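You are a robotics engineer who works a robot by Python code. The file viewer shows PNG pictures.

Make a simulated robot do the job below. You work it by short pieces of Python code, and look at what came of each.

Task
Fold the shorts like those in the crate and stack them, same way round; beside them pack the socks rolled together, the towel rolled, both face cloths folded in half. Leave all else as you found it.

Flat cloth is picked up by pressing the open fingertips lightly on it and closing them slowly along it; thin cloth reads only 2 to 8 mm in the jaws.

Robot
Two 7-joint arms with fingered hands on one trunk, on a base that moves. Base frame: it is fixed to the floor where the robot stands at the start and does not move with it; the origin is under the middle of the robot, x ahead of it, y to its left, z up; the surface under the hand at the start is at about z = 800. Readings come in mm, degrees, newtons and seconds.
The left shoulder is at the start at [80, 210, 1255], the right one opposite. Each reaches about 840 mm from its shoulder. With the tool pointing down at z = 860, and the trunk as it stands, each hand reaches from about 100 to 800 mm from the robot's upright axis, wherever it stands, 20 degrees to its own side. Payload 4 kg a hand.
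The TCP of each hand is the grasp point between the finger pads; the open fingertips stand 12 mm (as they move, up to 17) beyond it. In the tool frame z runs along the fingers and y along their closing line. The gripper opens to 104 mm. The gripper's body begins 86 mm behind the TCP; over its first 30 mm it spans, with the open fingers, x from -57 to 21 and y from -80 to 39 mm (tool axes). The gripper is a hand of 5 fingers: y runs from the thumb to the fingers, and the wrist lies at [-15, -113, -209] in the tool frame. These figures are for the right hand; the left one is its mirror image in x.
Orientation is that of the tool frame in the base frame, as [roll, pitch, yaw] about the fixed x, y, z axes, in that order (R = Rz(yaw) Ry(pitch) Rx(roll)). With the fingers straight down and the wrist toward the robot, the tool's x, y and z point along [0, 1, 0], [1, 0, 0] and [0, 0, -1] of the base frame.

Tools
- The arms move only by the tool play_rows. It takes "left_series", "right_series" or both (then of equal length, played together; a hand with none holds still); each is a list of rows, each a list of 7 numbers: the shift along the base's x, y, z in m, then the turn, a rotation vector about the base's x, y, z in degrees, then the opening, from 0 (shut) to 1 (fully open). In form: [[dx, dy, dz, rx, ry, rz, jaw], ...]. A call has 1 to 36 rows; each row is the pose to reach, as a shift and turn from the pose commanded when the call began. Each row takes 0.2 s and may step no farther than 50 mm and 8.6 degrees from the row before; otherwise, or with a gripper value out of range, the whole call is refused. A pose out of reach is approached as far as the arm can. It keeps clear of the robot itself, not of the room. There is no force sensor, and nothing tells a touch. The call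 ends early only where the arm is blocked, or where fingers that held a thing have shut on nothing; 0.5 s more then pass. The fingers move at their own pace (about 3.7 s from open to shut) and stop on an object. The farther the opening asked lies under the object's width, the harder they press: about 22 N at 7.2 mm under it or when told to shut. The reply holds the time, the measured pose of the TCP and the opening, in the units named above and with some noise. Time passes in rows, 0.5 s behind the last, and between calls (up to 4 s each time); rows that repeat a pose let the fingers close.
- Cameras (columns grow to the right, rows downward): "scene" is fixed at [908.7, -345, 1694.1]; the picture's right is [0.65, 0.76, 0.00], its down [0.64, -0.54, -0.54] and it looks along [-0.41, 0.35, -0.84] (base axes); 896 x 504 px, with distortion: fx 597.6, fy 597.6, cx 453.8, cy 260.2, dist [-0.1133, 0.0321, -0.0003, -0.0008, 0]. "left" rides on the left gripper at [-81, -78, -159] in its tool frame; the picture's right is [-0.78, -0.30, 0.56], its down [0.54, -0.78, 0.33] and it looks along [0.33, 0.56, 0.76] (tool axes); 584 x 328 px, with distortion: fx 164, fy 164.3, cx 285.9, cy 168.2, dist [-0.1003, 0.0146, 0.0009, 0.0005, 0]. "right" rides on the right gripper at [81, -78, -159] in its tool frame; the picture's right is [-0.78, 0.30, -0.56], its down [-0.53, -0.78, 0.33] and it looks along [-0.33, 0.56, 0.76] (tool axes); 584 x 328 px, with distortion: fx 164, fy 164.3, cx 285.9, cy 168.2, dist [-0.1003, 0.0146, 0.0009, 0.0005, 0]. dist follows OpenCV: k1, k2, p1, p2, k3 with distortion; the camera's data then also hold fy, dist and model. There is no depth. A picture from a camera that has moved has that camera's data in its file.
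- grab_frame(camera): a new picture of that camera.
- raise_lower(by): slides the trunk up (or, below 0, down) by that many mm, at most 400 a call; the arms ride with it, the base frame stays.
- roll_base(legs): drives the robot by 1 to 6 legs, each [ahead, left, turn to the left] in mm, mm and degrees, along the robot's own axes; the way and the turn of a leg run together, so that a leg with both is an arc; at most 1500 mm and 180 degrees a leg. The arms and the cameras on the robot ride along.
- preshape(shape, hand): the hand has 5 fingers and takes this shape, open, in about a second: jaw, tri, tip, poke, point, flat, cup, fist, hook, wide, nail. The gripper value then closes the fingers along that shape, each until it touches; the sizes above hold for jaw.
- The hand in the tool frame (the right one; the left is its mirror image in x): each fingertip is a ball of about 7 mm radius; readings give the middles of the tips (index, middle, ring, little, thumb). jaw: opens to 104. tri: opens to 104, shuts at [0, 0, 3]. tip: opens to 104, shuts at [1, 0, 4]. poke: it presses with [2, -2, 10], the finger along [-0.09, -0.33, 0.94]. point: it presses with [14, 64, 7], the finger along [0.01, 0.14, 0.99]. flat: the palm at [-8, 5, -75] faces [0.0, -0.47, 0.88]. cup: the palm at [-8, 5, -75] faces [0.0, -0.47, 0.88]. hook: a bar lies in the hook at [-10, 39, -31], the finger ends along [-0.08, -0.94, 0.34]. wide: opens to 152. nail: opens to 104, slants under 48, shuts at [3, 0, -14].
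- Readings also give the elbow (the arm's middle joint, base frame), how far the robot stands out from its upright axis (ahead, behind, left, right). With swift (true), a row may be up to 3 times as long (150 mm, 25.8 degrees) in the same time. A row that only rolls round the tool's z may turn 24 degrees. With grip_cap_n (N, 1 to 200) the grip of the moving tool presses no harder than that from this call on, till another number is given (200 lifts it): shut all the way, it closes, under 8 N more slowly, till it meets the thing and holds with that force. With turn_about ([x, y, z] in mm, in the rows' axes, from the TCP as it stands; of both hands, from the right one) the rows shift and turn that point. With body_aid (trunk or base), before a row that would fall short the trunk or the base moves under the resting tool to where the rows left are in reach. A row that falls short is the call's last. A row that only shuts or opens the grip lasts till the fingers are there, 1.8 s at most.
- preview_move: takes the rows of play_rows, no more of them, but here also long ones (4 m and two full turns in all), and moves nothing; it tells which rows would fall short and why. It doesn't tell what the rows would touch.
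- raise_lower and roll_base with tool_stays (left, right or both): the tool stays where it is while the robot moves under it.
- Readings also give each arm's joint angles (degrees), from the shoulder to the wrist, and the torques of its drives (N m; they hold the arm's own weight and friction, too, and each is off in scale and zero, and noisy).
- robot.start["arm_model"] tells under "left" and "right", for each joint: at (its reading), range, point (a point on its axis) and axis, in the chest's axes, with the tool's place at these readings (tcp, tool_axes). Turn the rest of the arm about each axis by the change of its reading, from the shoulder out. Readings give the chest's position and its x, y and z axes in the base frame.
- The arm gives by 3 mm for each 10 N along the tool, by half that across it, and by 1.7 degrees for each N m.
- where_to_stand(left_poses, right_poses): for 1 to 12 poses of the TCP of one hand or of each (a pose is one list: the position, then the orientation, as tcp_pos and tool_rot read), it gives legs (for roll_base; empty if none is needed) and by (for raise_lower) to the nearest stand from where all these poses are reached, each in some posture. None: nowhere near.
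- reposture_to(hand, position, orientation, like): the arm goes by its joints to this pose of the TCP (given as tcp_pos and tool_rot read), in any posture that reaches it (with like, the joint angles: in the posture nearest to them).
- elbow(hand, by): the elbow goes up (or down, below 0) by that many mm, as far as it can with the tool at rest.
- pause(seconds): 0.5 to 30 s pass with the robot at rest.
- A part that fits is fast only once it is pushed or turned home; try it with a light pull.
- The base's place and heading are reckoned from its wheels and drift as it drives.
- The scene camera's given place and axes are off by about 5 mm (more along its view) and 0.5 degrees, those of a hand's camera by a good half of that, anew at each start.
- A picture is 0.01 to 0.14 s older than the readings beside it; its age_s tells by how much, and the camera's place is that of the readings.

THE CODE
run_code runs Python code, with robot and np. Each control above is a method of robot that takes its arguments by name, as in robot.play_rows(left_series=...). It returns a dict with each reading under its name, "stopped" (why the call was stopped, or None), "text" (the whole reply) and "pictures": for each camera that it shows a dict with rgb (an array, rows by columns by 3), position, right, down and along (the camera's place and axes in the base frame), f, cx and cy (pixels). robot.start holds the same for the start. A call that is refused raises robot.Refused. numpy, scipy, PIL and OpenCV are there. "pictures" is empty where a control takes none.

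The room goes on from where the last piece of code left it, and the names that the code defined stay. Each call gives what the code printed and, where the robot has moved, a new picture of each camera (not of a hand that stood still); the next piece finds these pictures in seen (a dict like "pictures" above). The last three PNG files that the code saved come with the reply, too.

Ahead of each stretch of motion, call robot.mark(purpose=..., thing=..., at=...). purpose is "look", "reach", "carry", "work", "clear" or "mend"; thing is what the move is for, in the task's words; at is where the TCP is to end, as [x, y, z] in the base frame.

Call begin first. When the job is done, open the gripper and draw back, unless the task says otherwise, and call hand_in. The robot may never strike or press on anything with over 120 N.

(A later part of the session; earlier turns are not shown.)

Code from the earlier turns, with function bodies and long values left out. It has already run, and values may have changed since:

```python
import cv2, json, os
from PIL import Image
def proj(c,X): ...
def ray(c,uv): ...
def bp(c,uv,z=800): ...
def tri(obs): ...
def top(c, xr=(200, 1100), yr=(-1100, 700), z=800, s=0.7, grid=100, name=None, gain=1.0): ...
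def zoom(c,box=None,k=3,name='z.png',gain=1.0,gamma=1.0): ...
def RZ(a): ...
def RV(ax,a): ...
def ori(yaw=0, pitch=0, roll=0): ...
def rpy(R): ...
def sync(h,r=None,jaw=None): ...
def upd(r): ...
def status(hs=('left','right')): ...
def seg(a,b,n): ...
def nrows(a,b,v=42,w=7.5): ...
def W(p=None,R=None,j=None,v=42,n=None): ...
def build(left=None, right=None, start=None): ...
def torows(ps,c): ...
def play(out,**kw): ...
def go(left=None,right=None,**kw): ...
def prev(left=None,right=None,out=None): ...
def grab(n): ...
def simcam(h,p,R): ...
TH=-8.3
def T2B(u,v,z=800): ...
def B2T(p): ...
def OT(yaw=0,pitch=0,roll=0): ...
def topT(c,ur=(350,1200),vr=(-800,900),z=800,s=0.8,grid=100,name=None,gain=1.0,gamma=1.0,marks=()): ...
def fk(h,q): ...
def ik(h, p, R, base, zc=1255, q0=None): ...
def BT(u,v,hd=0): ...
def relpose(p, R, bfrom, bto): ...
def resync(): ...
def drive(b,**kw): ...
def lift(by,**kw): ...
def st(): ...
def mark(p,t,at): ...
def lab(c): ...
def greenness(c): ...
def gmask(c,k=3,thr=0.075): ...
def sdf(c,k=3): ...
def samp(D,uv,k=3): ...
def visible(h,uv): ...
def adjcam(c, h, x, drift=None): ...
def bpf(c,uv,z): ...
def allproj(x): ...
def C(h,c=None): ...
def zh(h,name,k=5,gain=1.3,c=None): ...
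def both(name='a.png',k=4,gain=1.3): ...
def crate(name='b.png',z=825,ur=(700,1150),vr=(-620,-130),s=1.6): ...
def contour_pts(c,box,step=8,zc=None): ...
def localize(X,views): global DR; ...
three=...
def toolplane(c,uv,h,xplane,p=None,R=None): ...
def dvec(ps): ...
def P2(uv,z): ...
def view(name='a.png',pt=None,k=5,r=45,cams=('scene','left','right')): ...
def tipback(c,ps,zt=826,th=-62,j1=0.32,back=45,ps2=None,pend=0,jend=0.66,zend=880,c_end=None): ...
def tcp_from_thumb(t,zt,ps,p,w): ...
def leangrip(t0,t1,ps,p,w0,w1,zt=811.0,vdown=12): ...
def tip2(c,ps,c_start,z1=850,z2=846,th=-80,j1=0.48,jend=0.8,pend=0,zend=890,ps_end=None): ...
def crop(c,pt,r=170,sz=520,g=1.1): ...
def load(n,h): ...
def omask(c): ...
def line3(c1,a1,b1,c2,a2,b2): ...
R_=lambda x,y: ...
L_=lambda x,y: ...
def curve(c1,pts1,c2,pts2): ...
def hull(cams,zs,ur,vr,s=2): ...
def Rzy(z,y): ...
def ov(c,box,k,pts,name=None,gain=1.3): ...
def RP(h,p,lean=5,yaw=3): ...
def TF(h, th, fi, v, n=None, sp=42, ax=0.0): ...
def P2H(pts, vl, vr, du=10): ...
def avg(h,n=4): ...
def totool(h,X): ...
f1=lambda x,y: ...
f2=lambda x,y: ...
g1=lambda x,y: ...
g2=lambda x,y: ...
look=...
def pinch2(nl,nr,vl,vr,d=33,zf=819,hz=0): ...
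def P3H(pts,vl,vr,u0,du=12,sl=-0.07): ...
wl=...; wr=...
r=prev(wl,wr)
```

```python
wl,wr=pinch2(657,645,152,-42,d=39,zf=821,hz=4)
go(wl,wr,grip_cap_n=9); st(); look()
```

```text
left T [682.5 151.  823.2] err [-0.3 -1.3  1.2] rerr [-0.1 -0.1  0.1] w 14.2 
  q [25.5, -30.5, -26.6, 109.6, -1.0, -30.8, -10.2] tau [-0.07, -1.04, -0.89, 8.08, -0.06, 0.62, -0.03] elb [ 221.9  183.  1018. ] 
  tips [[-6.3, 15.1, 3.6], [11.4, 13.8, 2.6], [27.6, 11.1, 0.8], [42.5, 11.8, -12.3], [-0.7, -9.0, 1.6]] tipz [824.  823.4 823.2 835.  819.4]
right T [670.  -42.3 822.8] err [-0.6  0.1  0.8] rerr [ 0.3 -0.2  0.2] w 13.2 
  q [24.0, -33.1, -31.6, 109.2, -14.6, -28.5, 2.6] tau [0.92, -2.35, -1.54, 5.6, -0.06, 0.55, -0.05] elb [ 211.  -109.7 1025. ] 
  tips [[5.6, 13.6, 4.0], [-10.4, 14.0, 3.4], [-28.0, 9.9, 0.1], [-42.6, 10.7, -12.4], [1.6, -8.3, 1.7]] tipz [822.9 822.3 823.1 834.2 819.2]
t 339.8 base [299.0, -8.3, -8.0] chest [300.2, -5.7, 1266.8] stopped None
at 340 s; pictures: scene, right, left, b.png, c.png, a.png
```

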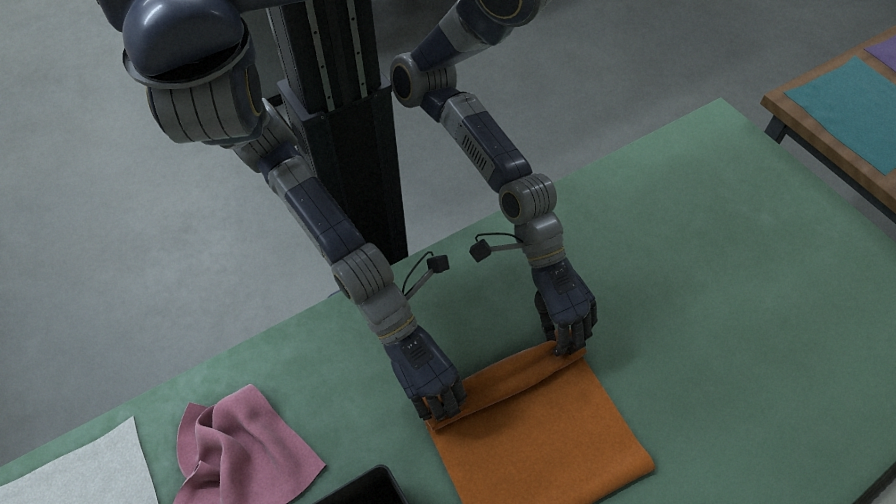

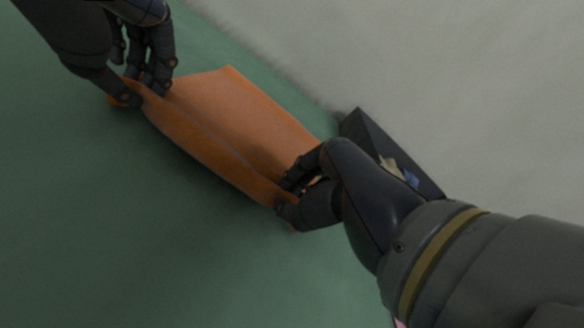

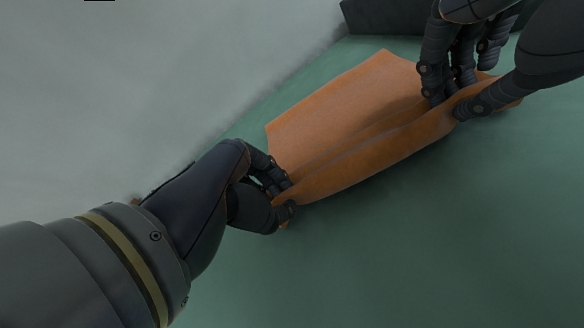

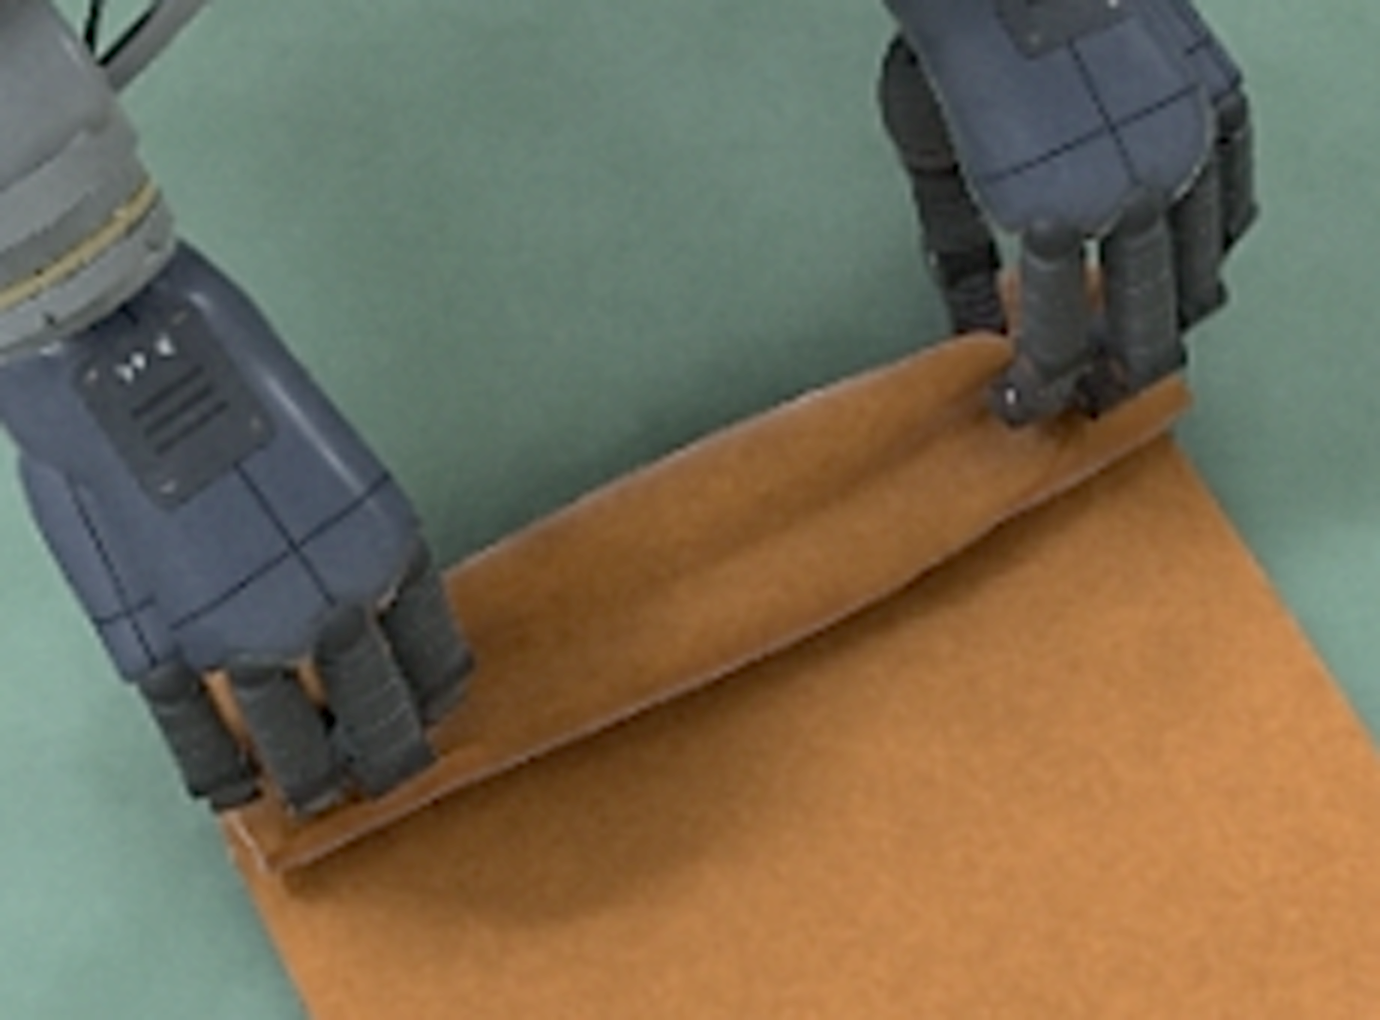

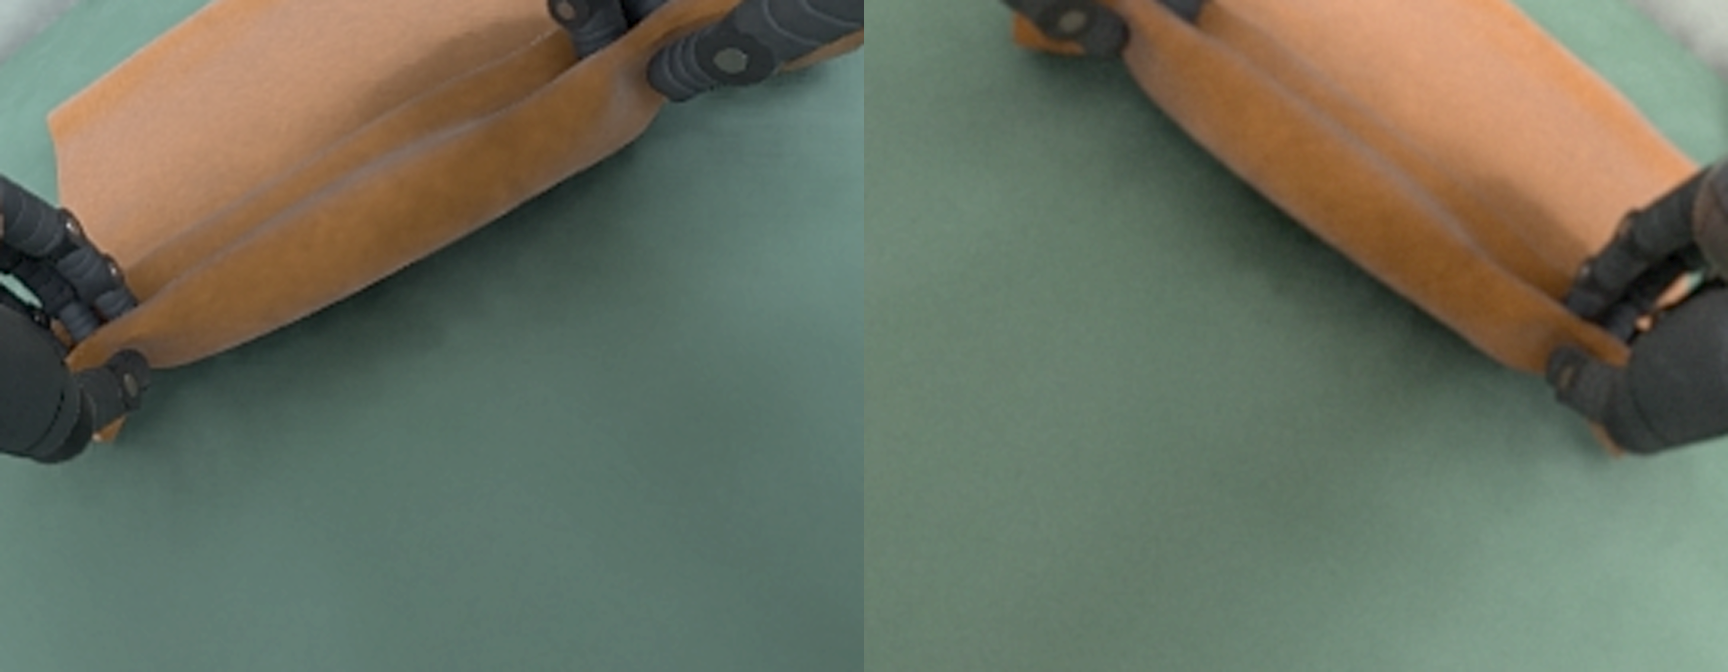

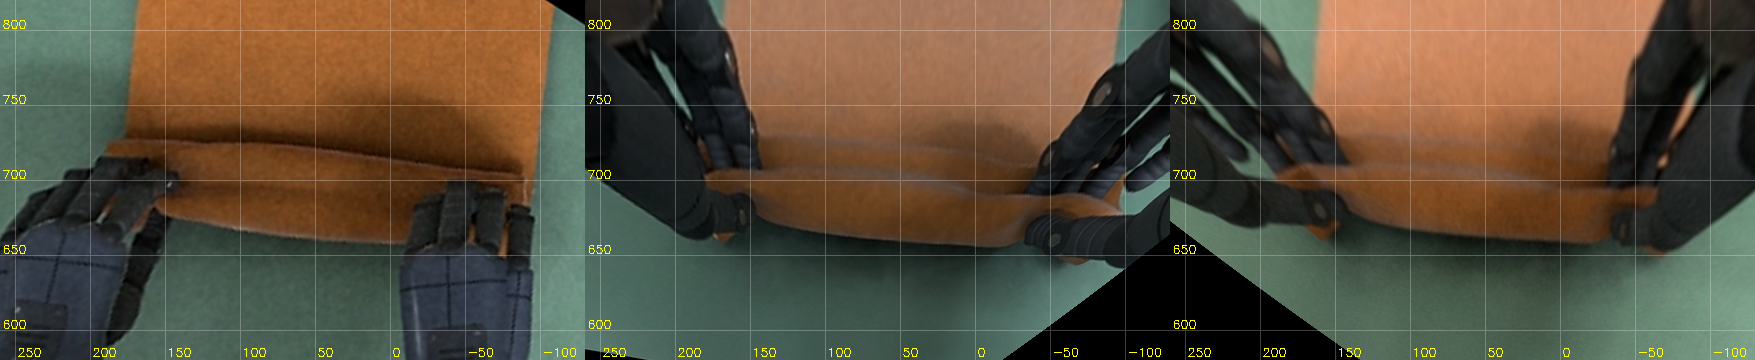

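```python
wl,wr=P3H([(650,838,6),(630,851,-12),(644,857,-34),(666,852,-52,None,None,None,-2),(682,839,-62,None,10,None,-3),(685,845,-60,0.3,None,4,-3),(722,846,-57,0.34,12,None,-3),(720,892,-34,0.46),(682,894,16,0.6)],153,-43,670,du=13)
r=prev(wl,wr)
if 'every row is in reach' in r['text']:
    go(wl,wr); st(); look()
```

```text
33 rows: every row is in reach
left fingertips at the last pose, as now bent (base frame): [[723.0, 40.0, 895.0], [726.0, 57.0, 895.0], [726.0, 74.0, 895.0], [727.0, 90.0, 907.0], [701.0, 50.0, 891.0]]
right fingertips at the last pose, as now bent (base frame): [[682.0, -137.0, 894.0], [680.0, -154.0, 894.0], [676.0, -171.0, 894.0], [672.0, -186.0, 906.0], [660.0, -139.0, 890.0]]
left T [695.  150.6 894.5] err [-0.2 -1.5  0.5] rerr [ 0.1 -0.   0.1] w 60.7 
  q [28.4, -28.1, -33.3, 120.8, -6.5, -43.9, -5.9] tau [0.06, -0.29, -1.61, 8.74, 0.02, 0.95, 0.03] elb [ 234.1  182.7 1010. ] 
  tips [[-6.9, 37.6, 3.5], [10.9, 38.4, 4.2], [27.9, 38.7, 0.2], [41.4, 40.8, -11.5], [-0.9, -38.5, 4.0]] tipz [902.  900.3 903.1 913.9 880.1]
right T [681.5 -44.7 893.4] err [-0.6 -0.8 -0.6] rerr [ 0.  -0.2  0.2] w 62.0 
  q [26.4, -31.6, -37.7, 120.6, -16.6, -41.1, 2.4] tau [1.0, -0.87, -2.38, 6.7, -0.01, 1.09, 0.03] elb [ 219.8 -107.4 1019. ] 
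  tips [[4.7, 38.8, 4.0], [-10.9, 37.4, 3.9], [-27.9, 37.5, -0.1], [-42.1, 41.6, -11.3], [-0.2, -39.8, 3.0]] tipz [900.7 899.3 902.  912.9 879.4]
t 347.9 base [298.9, -8.3, -8.0] chest [300.2, -5.8, 1266.4] stopped None
at 348 s; pictures: scene, right, left, b.png, c.png, a.png
```

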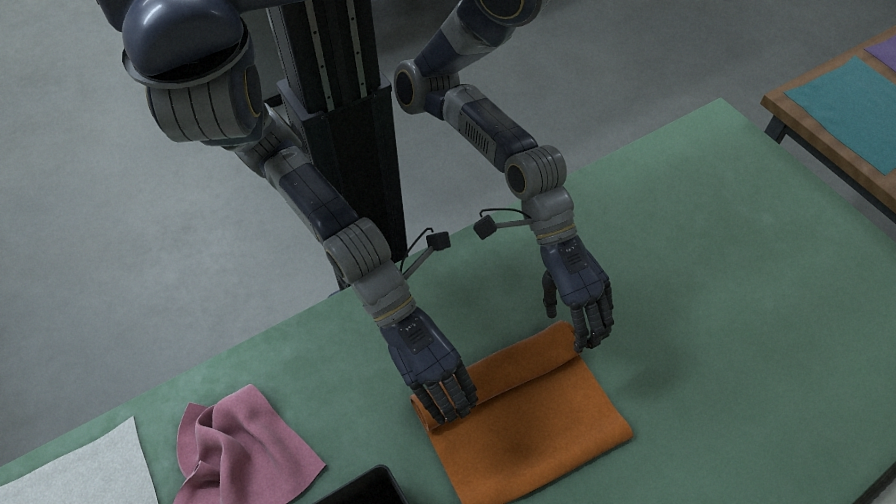

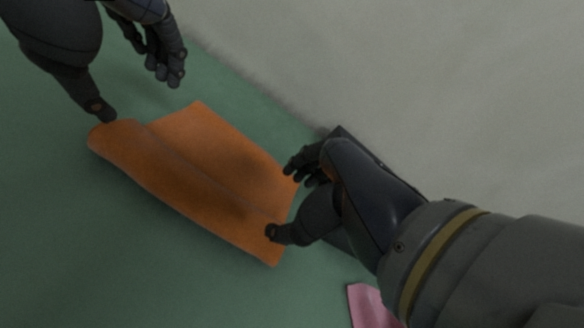

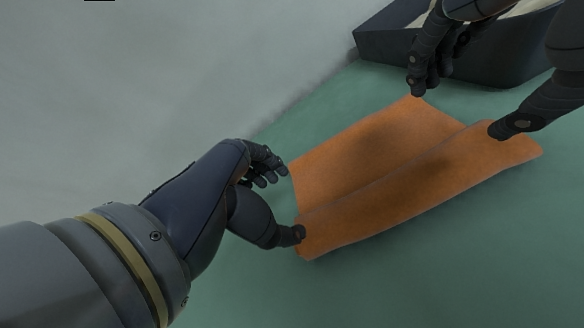

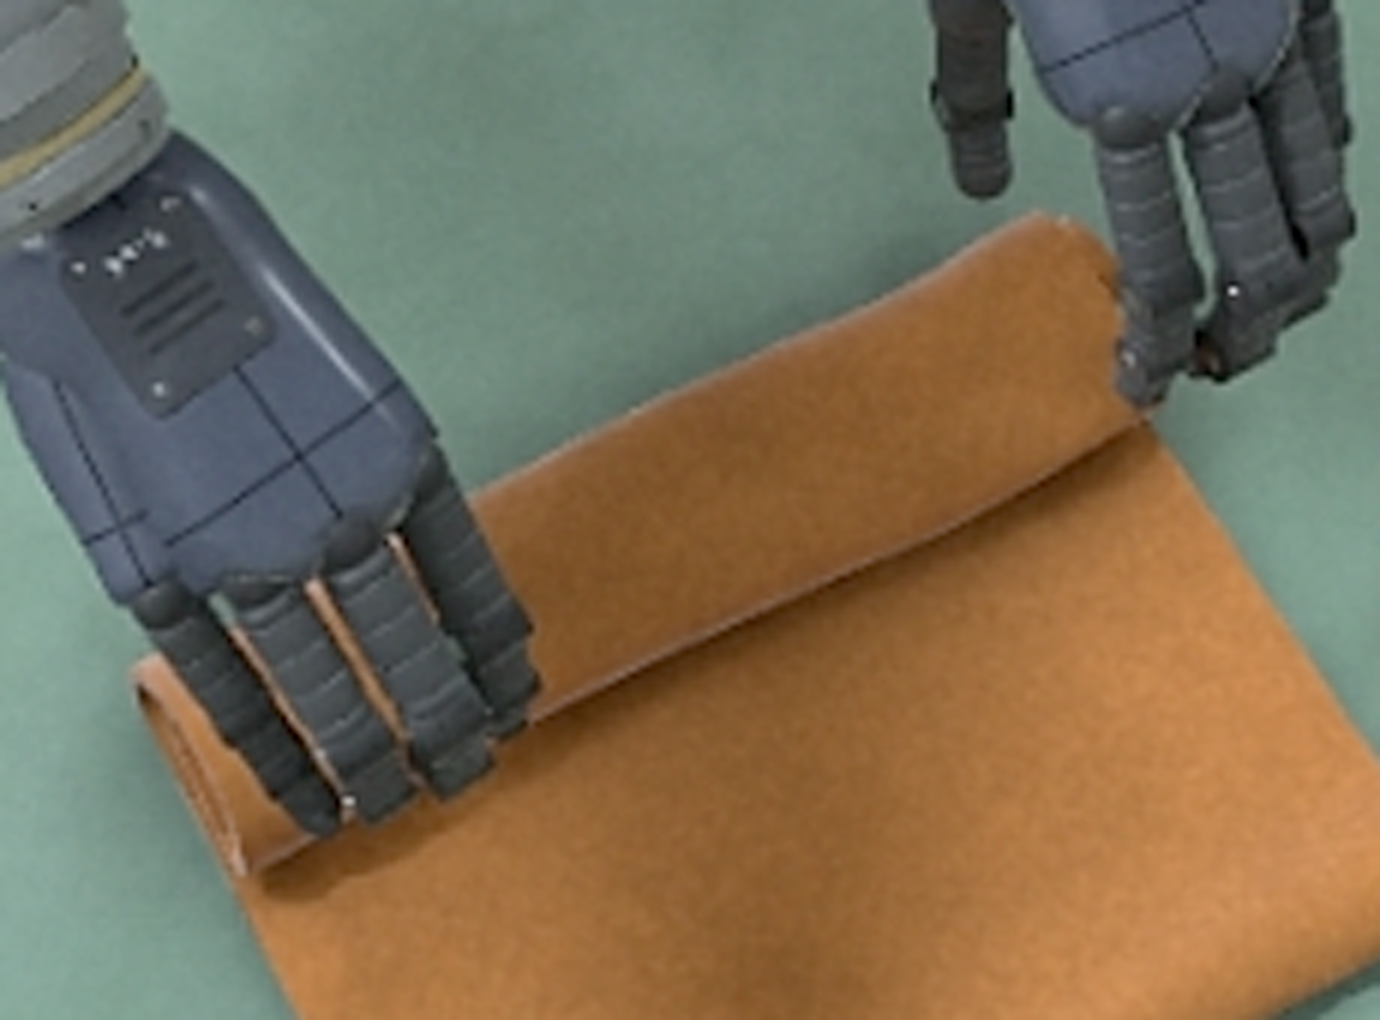

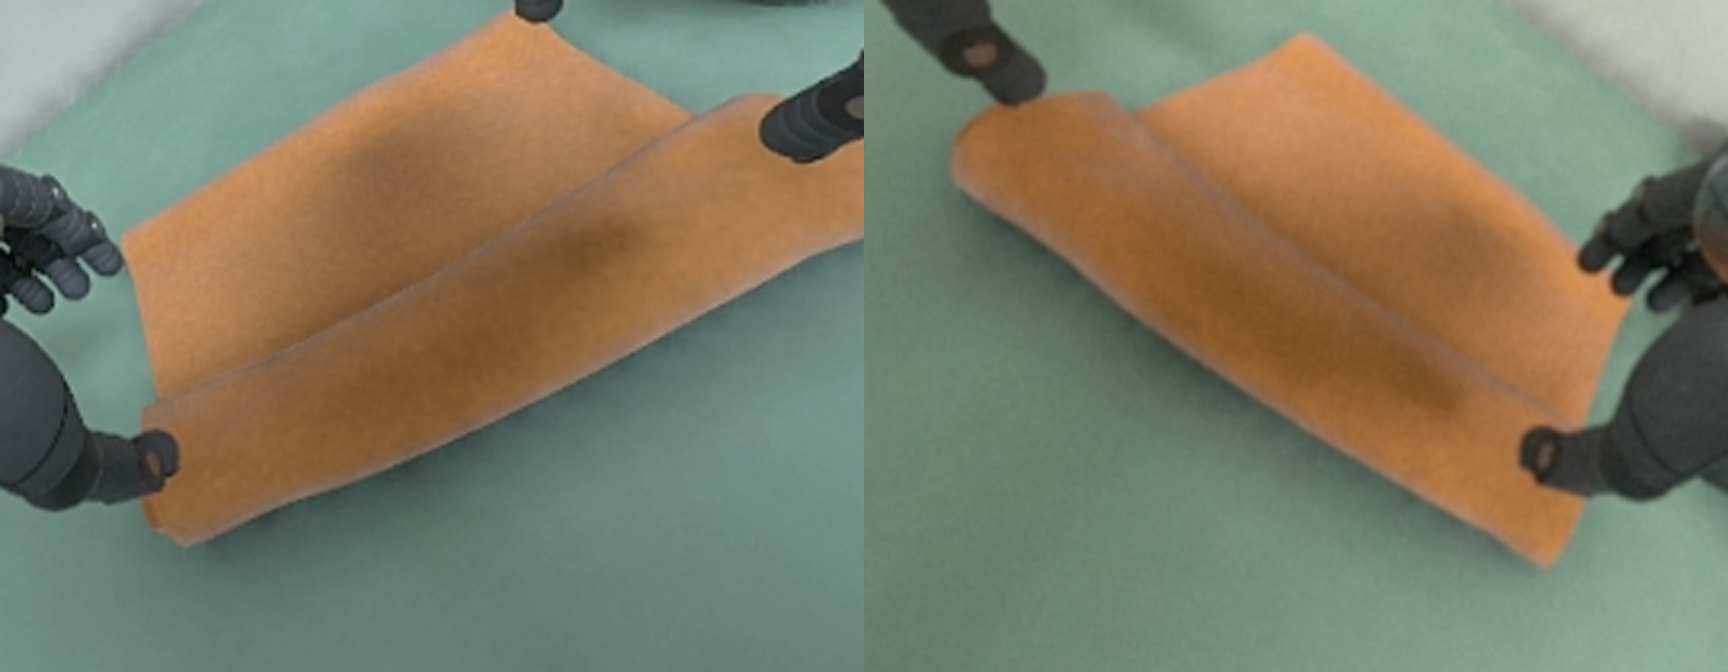

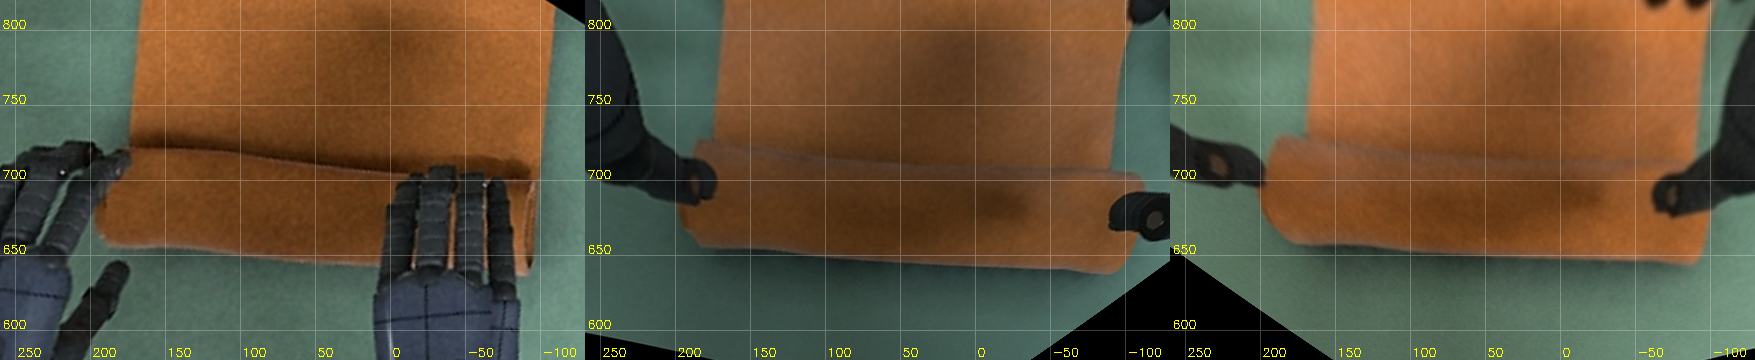

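```python
def side(c,v,ur,zr,s=6,gain=1.5,sl=0.0):
    U,Z=np.meshgrid(np.arange(ur[0],ur[1],1/s),np.arange(zr[1],zr[0],-1/s))
    X=RZ(TH).apply(np.stack([U.ravel(),v+sl*(U.ravel()-np.mean(ur)),Z.ravel()],1)); uv=np.nan_to_num(proj(c,X),nan=-9).astype(np.float32).reshape(U.shape+(2,))
    im=cv2.remap(np.ascontiguousarray(c['rgb']),uv[...,0],uv[...,1],cv2.INTER_CUBIC); im=np.ascontiguousarray(np.clip(255*(im/255.*gain)**0.75,0,255).astype(np.uint8))
    for u in range(int(np.ceil(ur[0]/20)*20),ur[1],20): x=int((u-ur[0])*s); cv2.line(im,(x,0),(x,im.shape[0]),(90,90,90),1); cv2.putText(im,str(u),(x,im.shape[0]-4),0,0.45,(255,255,0))
    for z in range(int(np.ceil(zr[0]/10)*10),zr[1],10): y=int((zr[1]-z)*s); cv2.line(im,(0,y),(im.shape[1],y),(90,90,90),1); cv2.putText(im,str(z),(0,y),0,0.45,(255,255,0))
    return im
cs=avg('scene',5); cl=avg('left'); cr=avg('right')
Image.fromarray(np.hstack([side(cs,-95,(620,730),(790,860),s=5,sl=-0.08),side(cl,-95,(620,730),(790,860),s=5,gain=1.2,sl=-0.08),side(cr,186,(630,740),(790,860),s=5,sl=-0.08)])).save('b.png')
three((620,920),(-150,240),z=804,s=1.5,name='a.png')
```

```text
at 348 s; pictures: b.png, a.png
```

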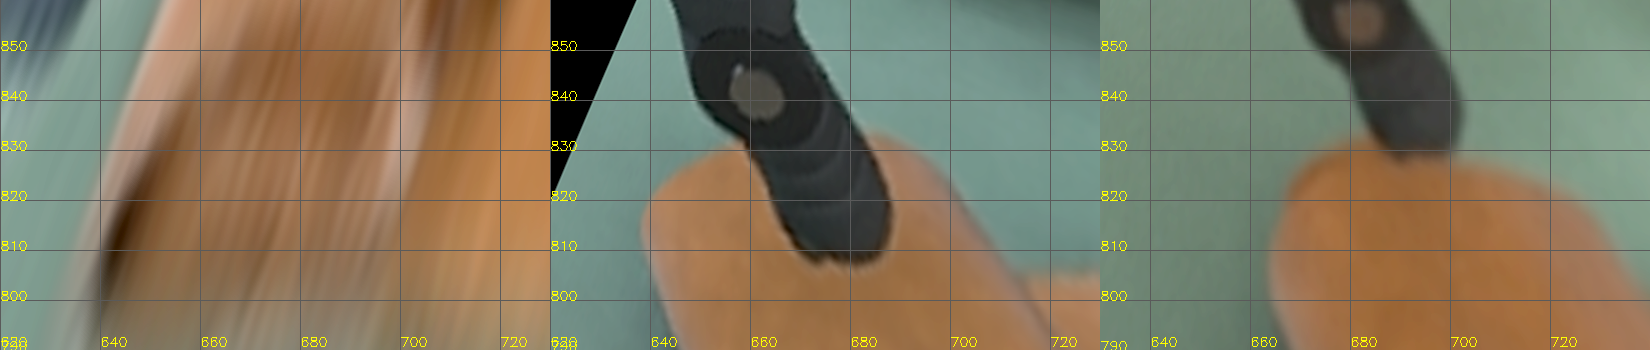

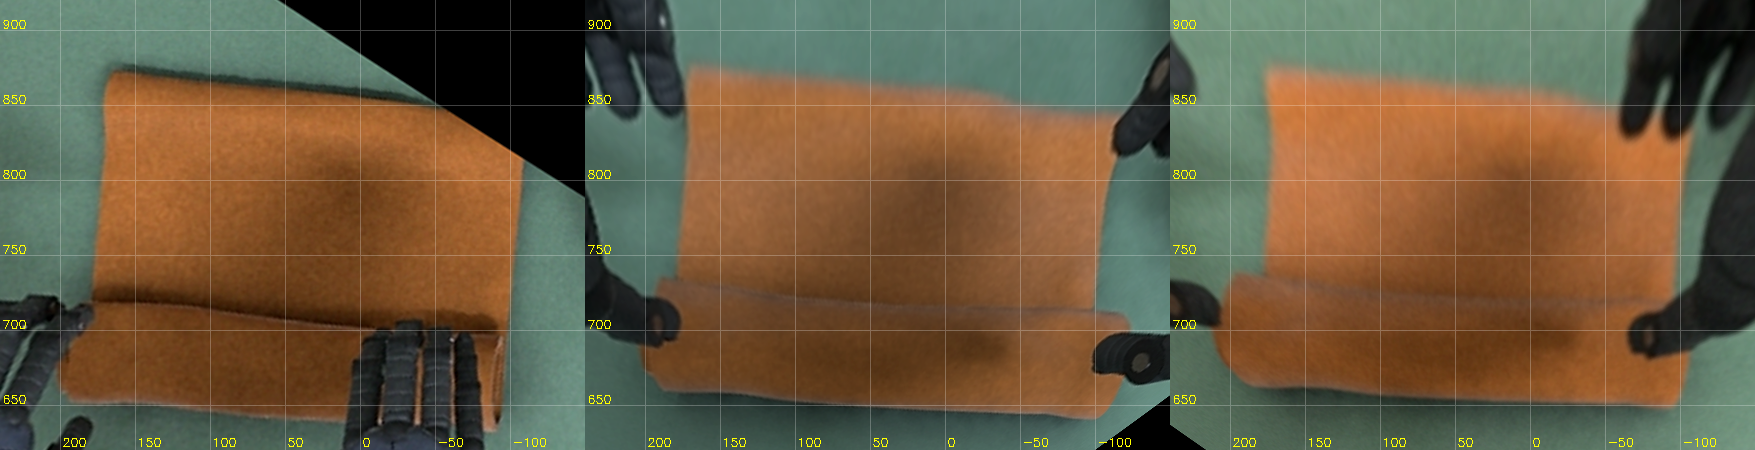

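```python
def pinch3(nl,nr,vl,vr,d=44,zf=824,hz=10,wend=30):
    out=[]
    for h,n,v in (('left',nl,vl),('right',nr,vr)):
        out.append([TF(h,(n-14,828+hz),(n+d+4,846+hz),v,sp=14),TF(h,(n-11,808.8),(n+d+2,zf+3),v,sp=9),TF(h,(n+6,809.5),(n+d,zf),v,n=4),TF(h,(n+d-wend+1,815),(n+d-2,zf),v,n=2),W(j=0,n=4)])
    return out
wl,wr=pinch3(657,642,149,-46)
go(wl,wr,grip_cap_n=8); st(); look()
```

```text
left T [684.  148.9 824.6] err [-0.5 -0.3  1.9] rerr [ 0.1 -0.3 -0.1] w 17.2 
  q [22.4, -31.8, -24.7, 108.5, -1.1, -24.2, -9.7] tau [-0.05, -1.05, -0.81, 8.37, -0.05, 0.77, -0.05] elb [ 213.   188.7 1021. ] 
  tips [[-6.3, 14.8, 3.2], [11.0, 14.8, 4.2], [27.9, 10.9, 0.0], [43.0, 13.5, -12.9], [-1.7, -11.7, 1.7]] tipz [826.7 824.7 826.3 838.4 819.4]
right T [668.9 -45.8 823.9] err [-0.4  0.5  1.2] rerr [ 0.1 -0.4  0.2] w 18.2 
  q [21.6, -35.1, -28.5, 108.5, -13.6, -21.3, 1.5] tau [1.18, -2.19, -0.71, 5.42, -0.19, 0.56, -0.11] elb [ 200.3 -112.3 1031. ] 
  tips [[6.3, 14.6, 4.2], [-11.5, 15.9, 4.5], [-27.3, 11.7, 1.3], [-42.6, 12.8, -12.5], [1.4, -11.4, 2.2]] tipz [825.1 824.  824.6 836.9 818.3]
t 352.3 base [299.0, -8.3, -8.0] chest [299.9, -5.5, 1266.5] stopped None
at 352 s; pictures: scene, right, left, b.png, c.png, a.png
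```

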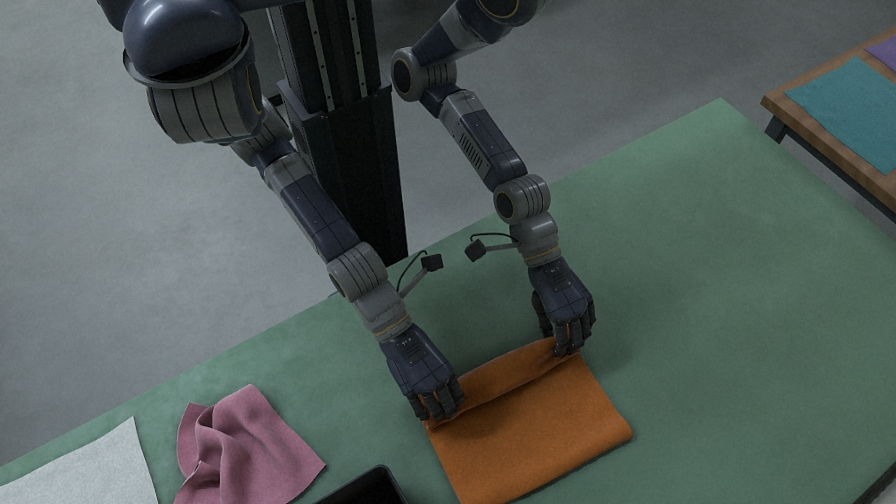

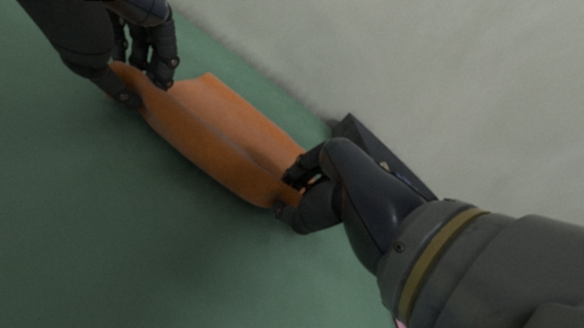

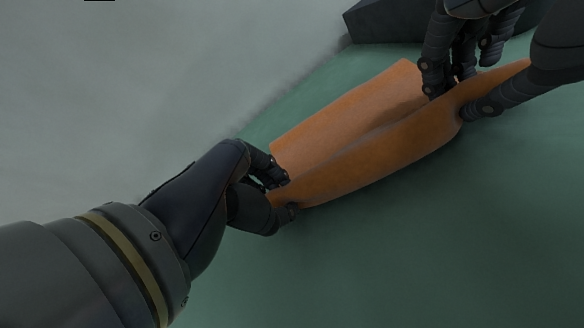

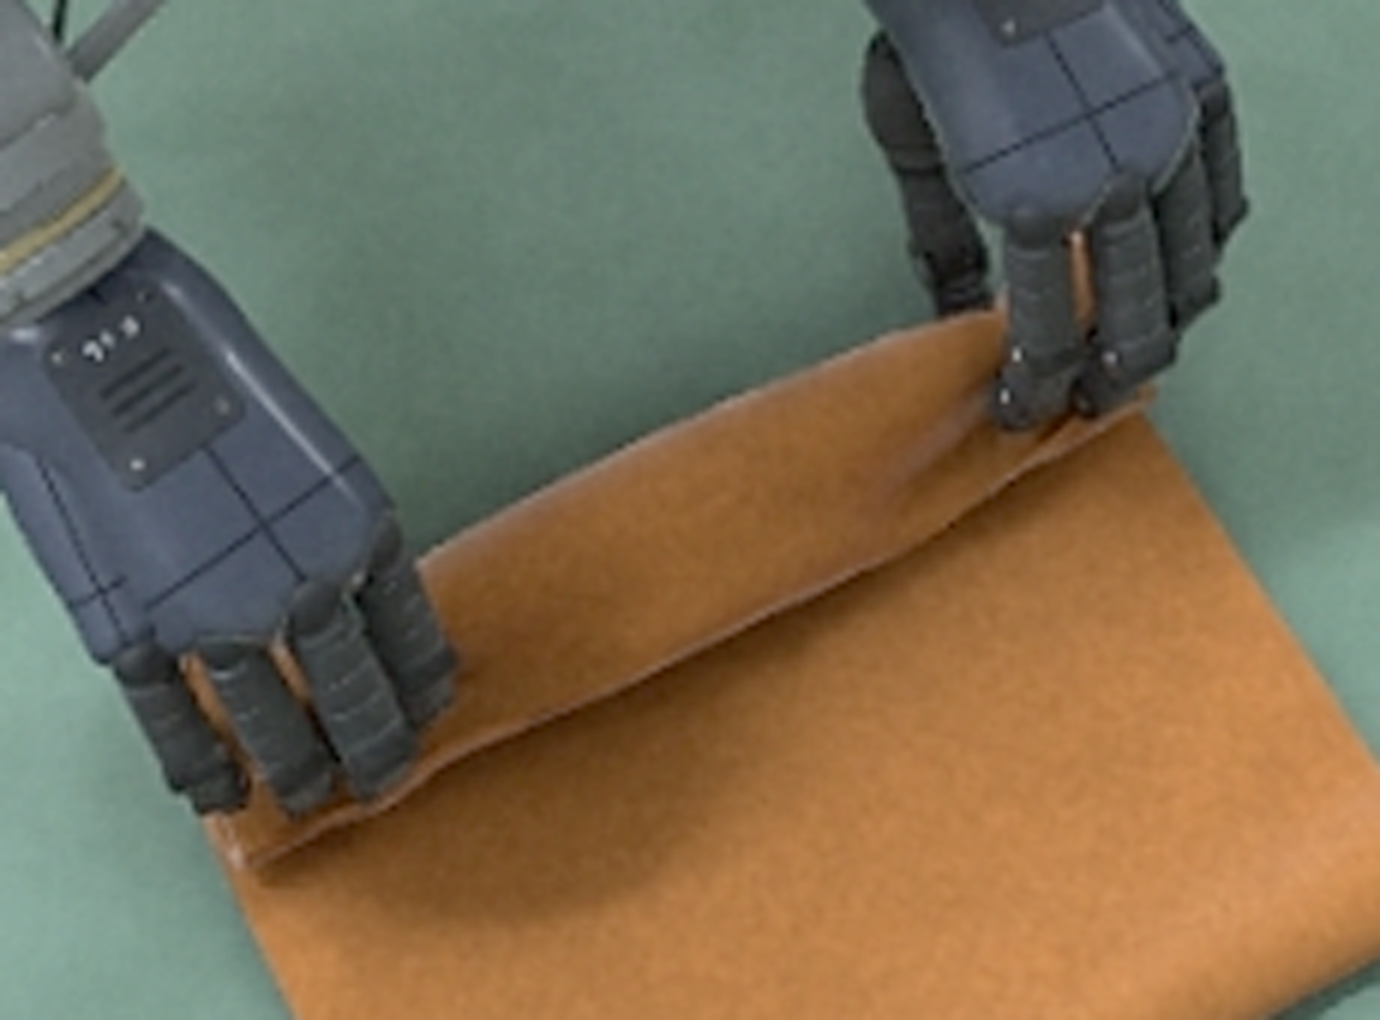

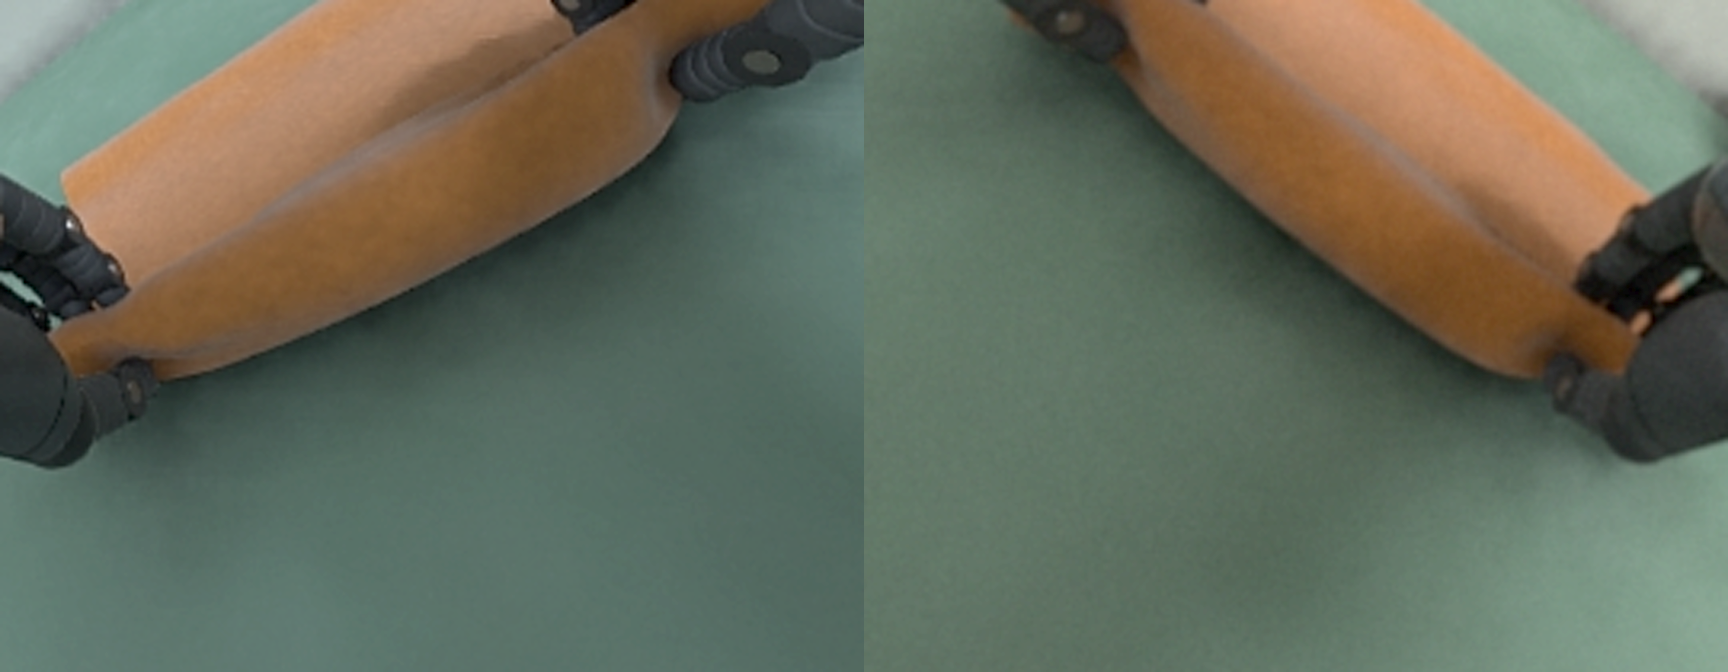

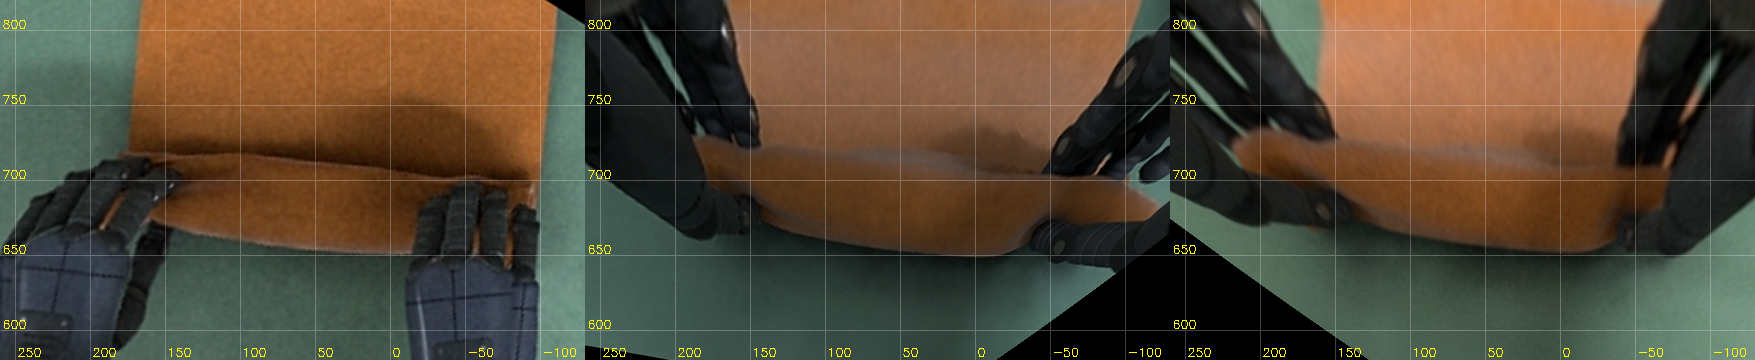

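```python
wl,wr=P3H([(652,836,8),(636,847,-12),(646,851,-34),(664,847,-52,None,None,None,-1),(678,839,-62,None,10,None,-2),(681,846,-60,0.34,None,4,-2),(724,847,-57,0.38,13,None,-2),(722,896,-34,0.5),(682,898,16,0.62)],150,-46.5,669,du=15,sl=-0.08)
r=prev(wl,wr)
if 'every row is in reach' in r['text']:
    go(wl,wr); st(); look()
```

```text
32 rows: every row is in reach
left fingertips at the last pose, as now bent (base frame): [[725.0, 37.0, 899.0], [728.0, 53.0, 898.0], [727.0, 71.0, 900.0], [729.0, 87.0, 911.0], [700.0, 46.0, 894.0]]
right fingertips at the last pose, as now bent (base frame): [[683.0, -141.0, 899.0], [683.0, -158.0, 898.0], [677.0, -174.0, 899.0], [673.0, -190.0, 910.0], [657.0, -143.0, 893.0]]
left T [697.  148.6 898.5] err [-0.1 -0.4  0.5] rerr [ 0.1  0.1 -0.1] w 63.0 
  q [31.1, -28.2, -35.6, 121.1, -6.5, -44.9, -7.1] tau [-0.16, -0.33, -1.58, 9.13, 0.05, 0.84, 0.03] elb [ 236.9  177.1 1010. ] 
  tips [[-6.4, 38.5, 3.8], [10.6, 39.2, 4.6], [28.1, 39.4, 0.7], [41.6, 40.7, -12.3], [0.3, -39.6, 2.1]] tipz [905.8 904.1 906.7 918.6 885.6]
right T [681.9 -48.1 897.9] err [-0.2 -0.5 -0.1] rerr [-0.1  0.1  0. ] w 64.4 
  q [26.7, -31.4, -37.7, 121.6, -16.0, -42.4, 1.6] tau [0.48, -1.02, -1.94, 6.77, 0.09, 1.13, -0.05] elb [ 220.8 -107.3 1019. ] 
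  tips [[5.9, 38.9, 4.7], [-11.6, 38.6, 4.5], [-27.7, 39.8, -0.6], [-42.7, 41.0, -11.2], [-0.3, -40.5, 3.1]] tipz [904.4 903.3 907.5 916.9 883.8]
t 359.4 base [299.0, -8.3, -8.0] chest [300.9, -5.5, 1267.0] stopped None
at 359 s; pictures: scene, right, left, b.png, c.png, a.png
```

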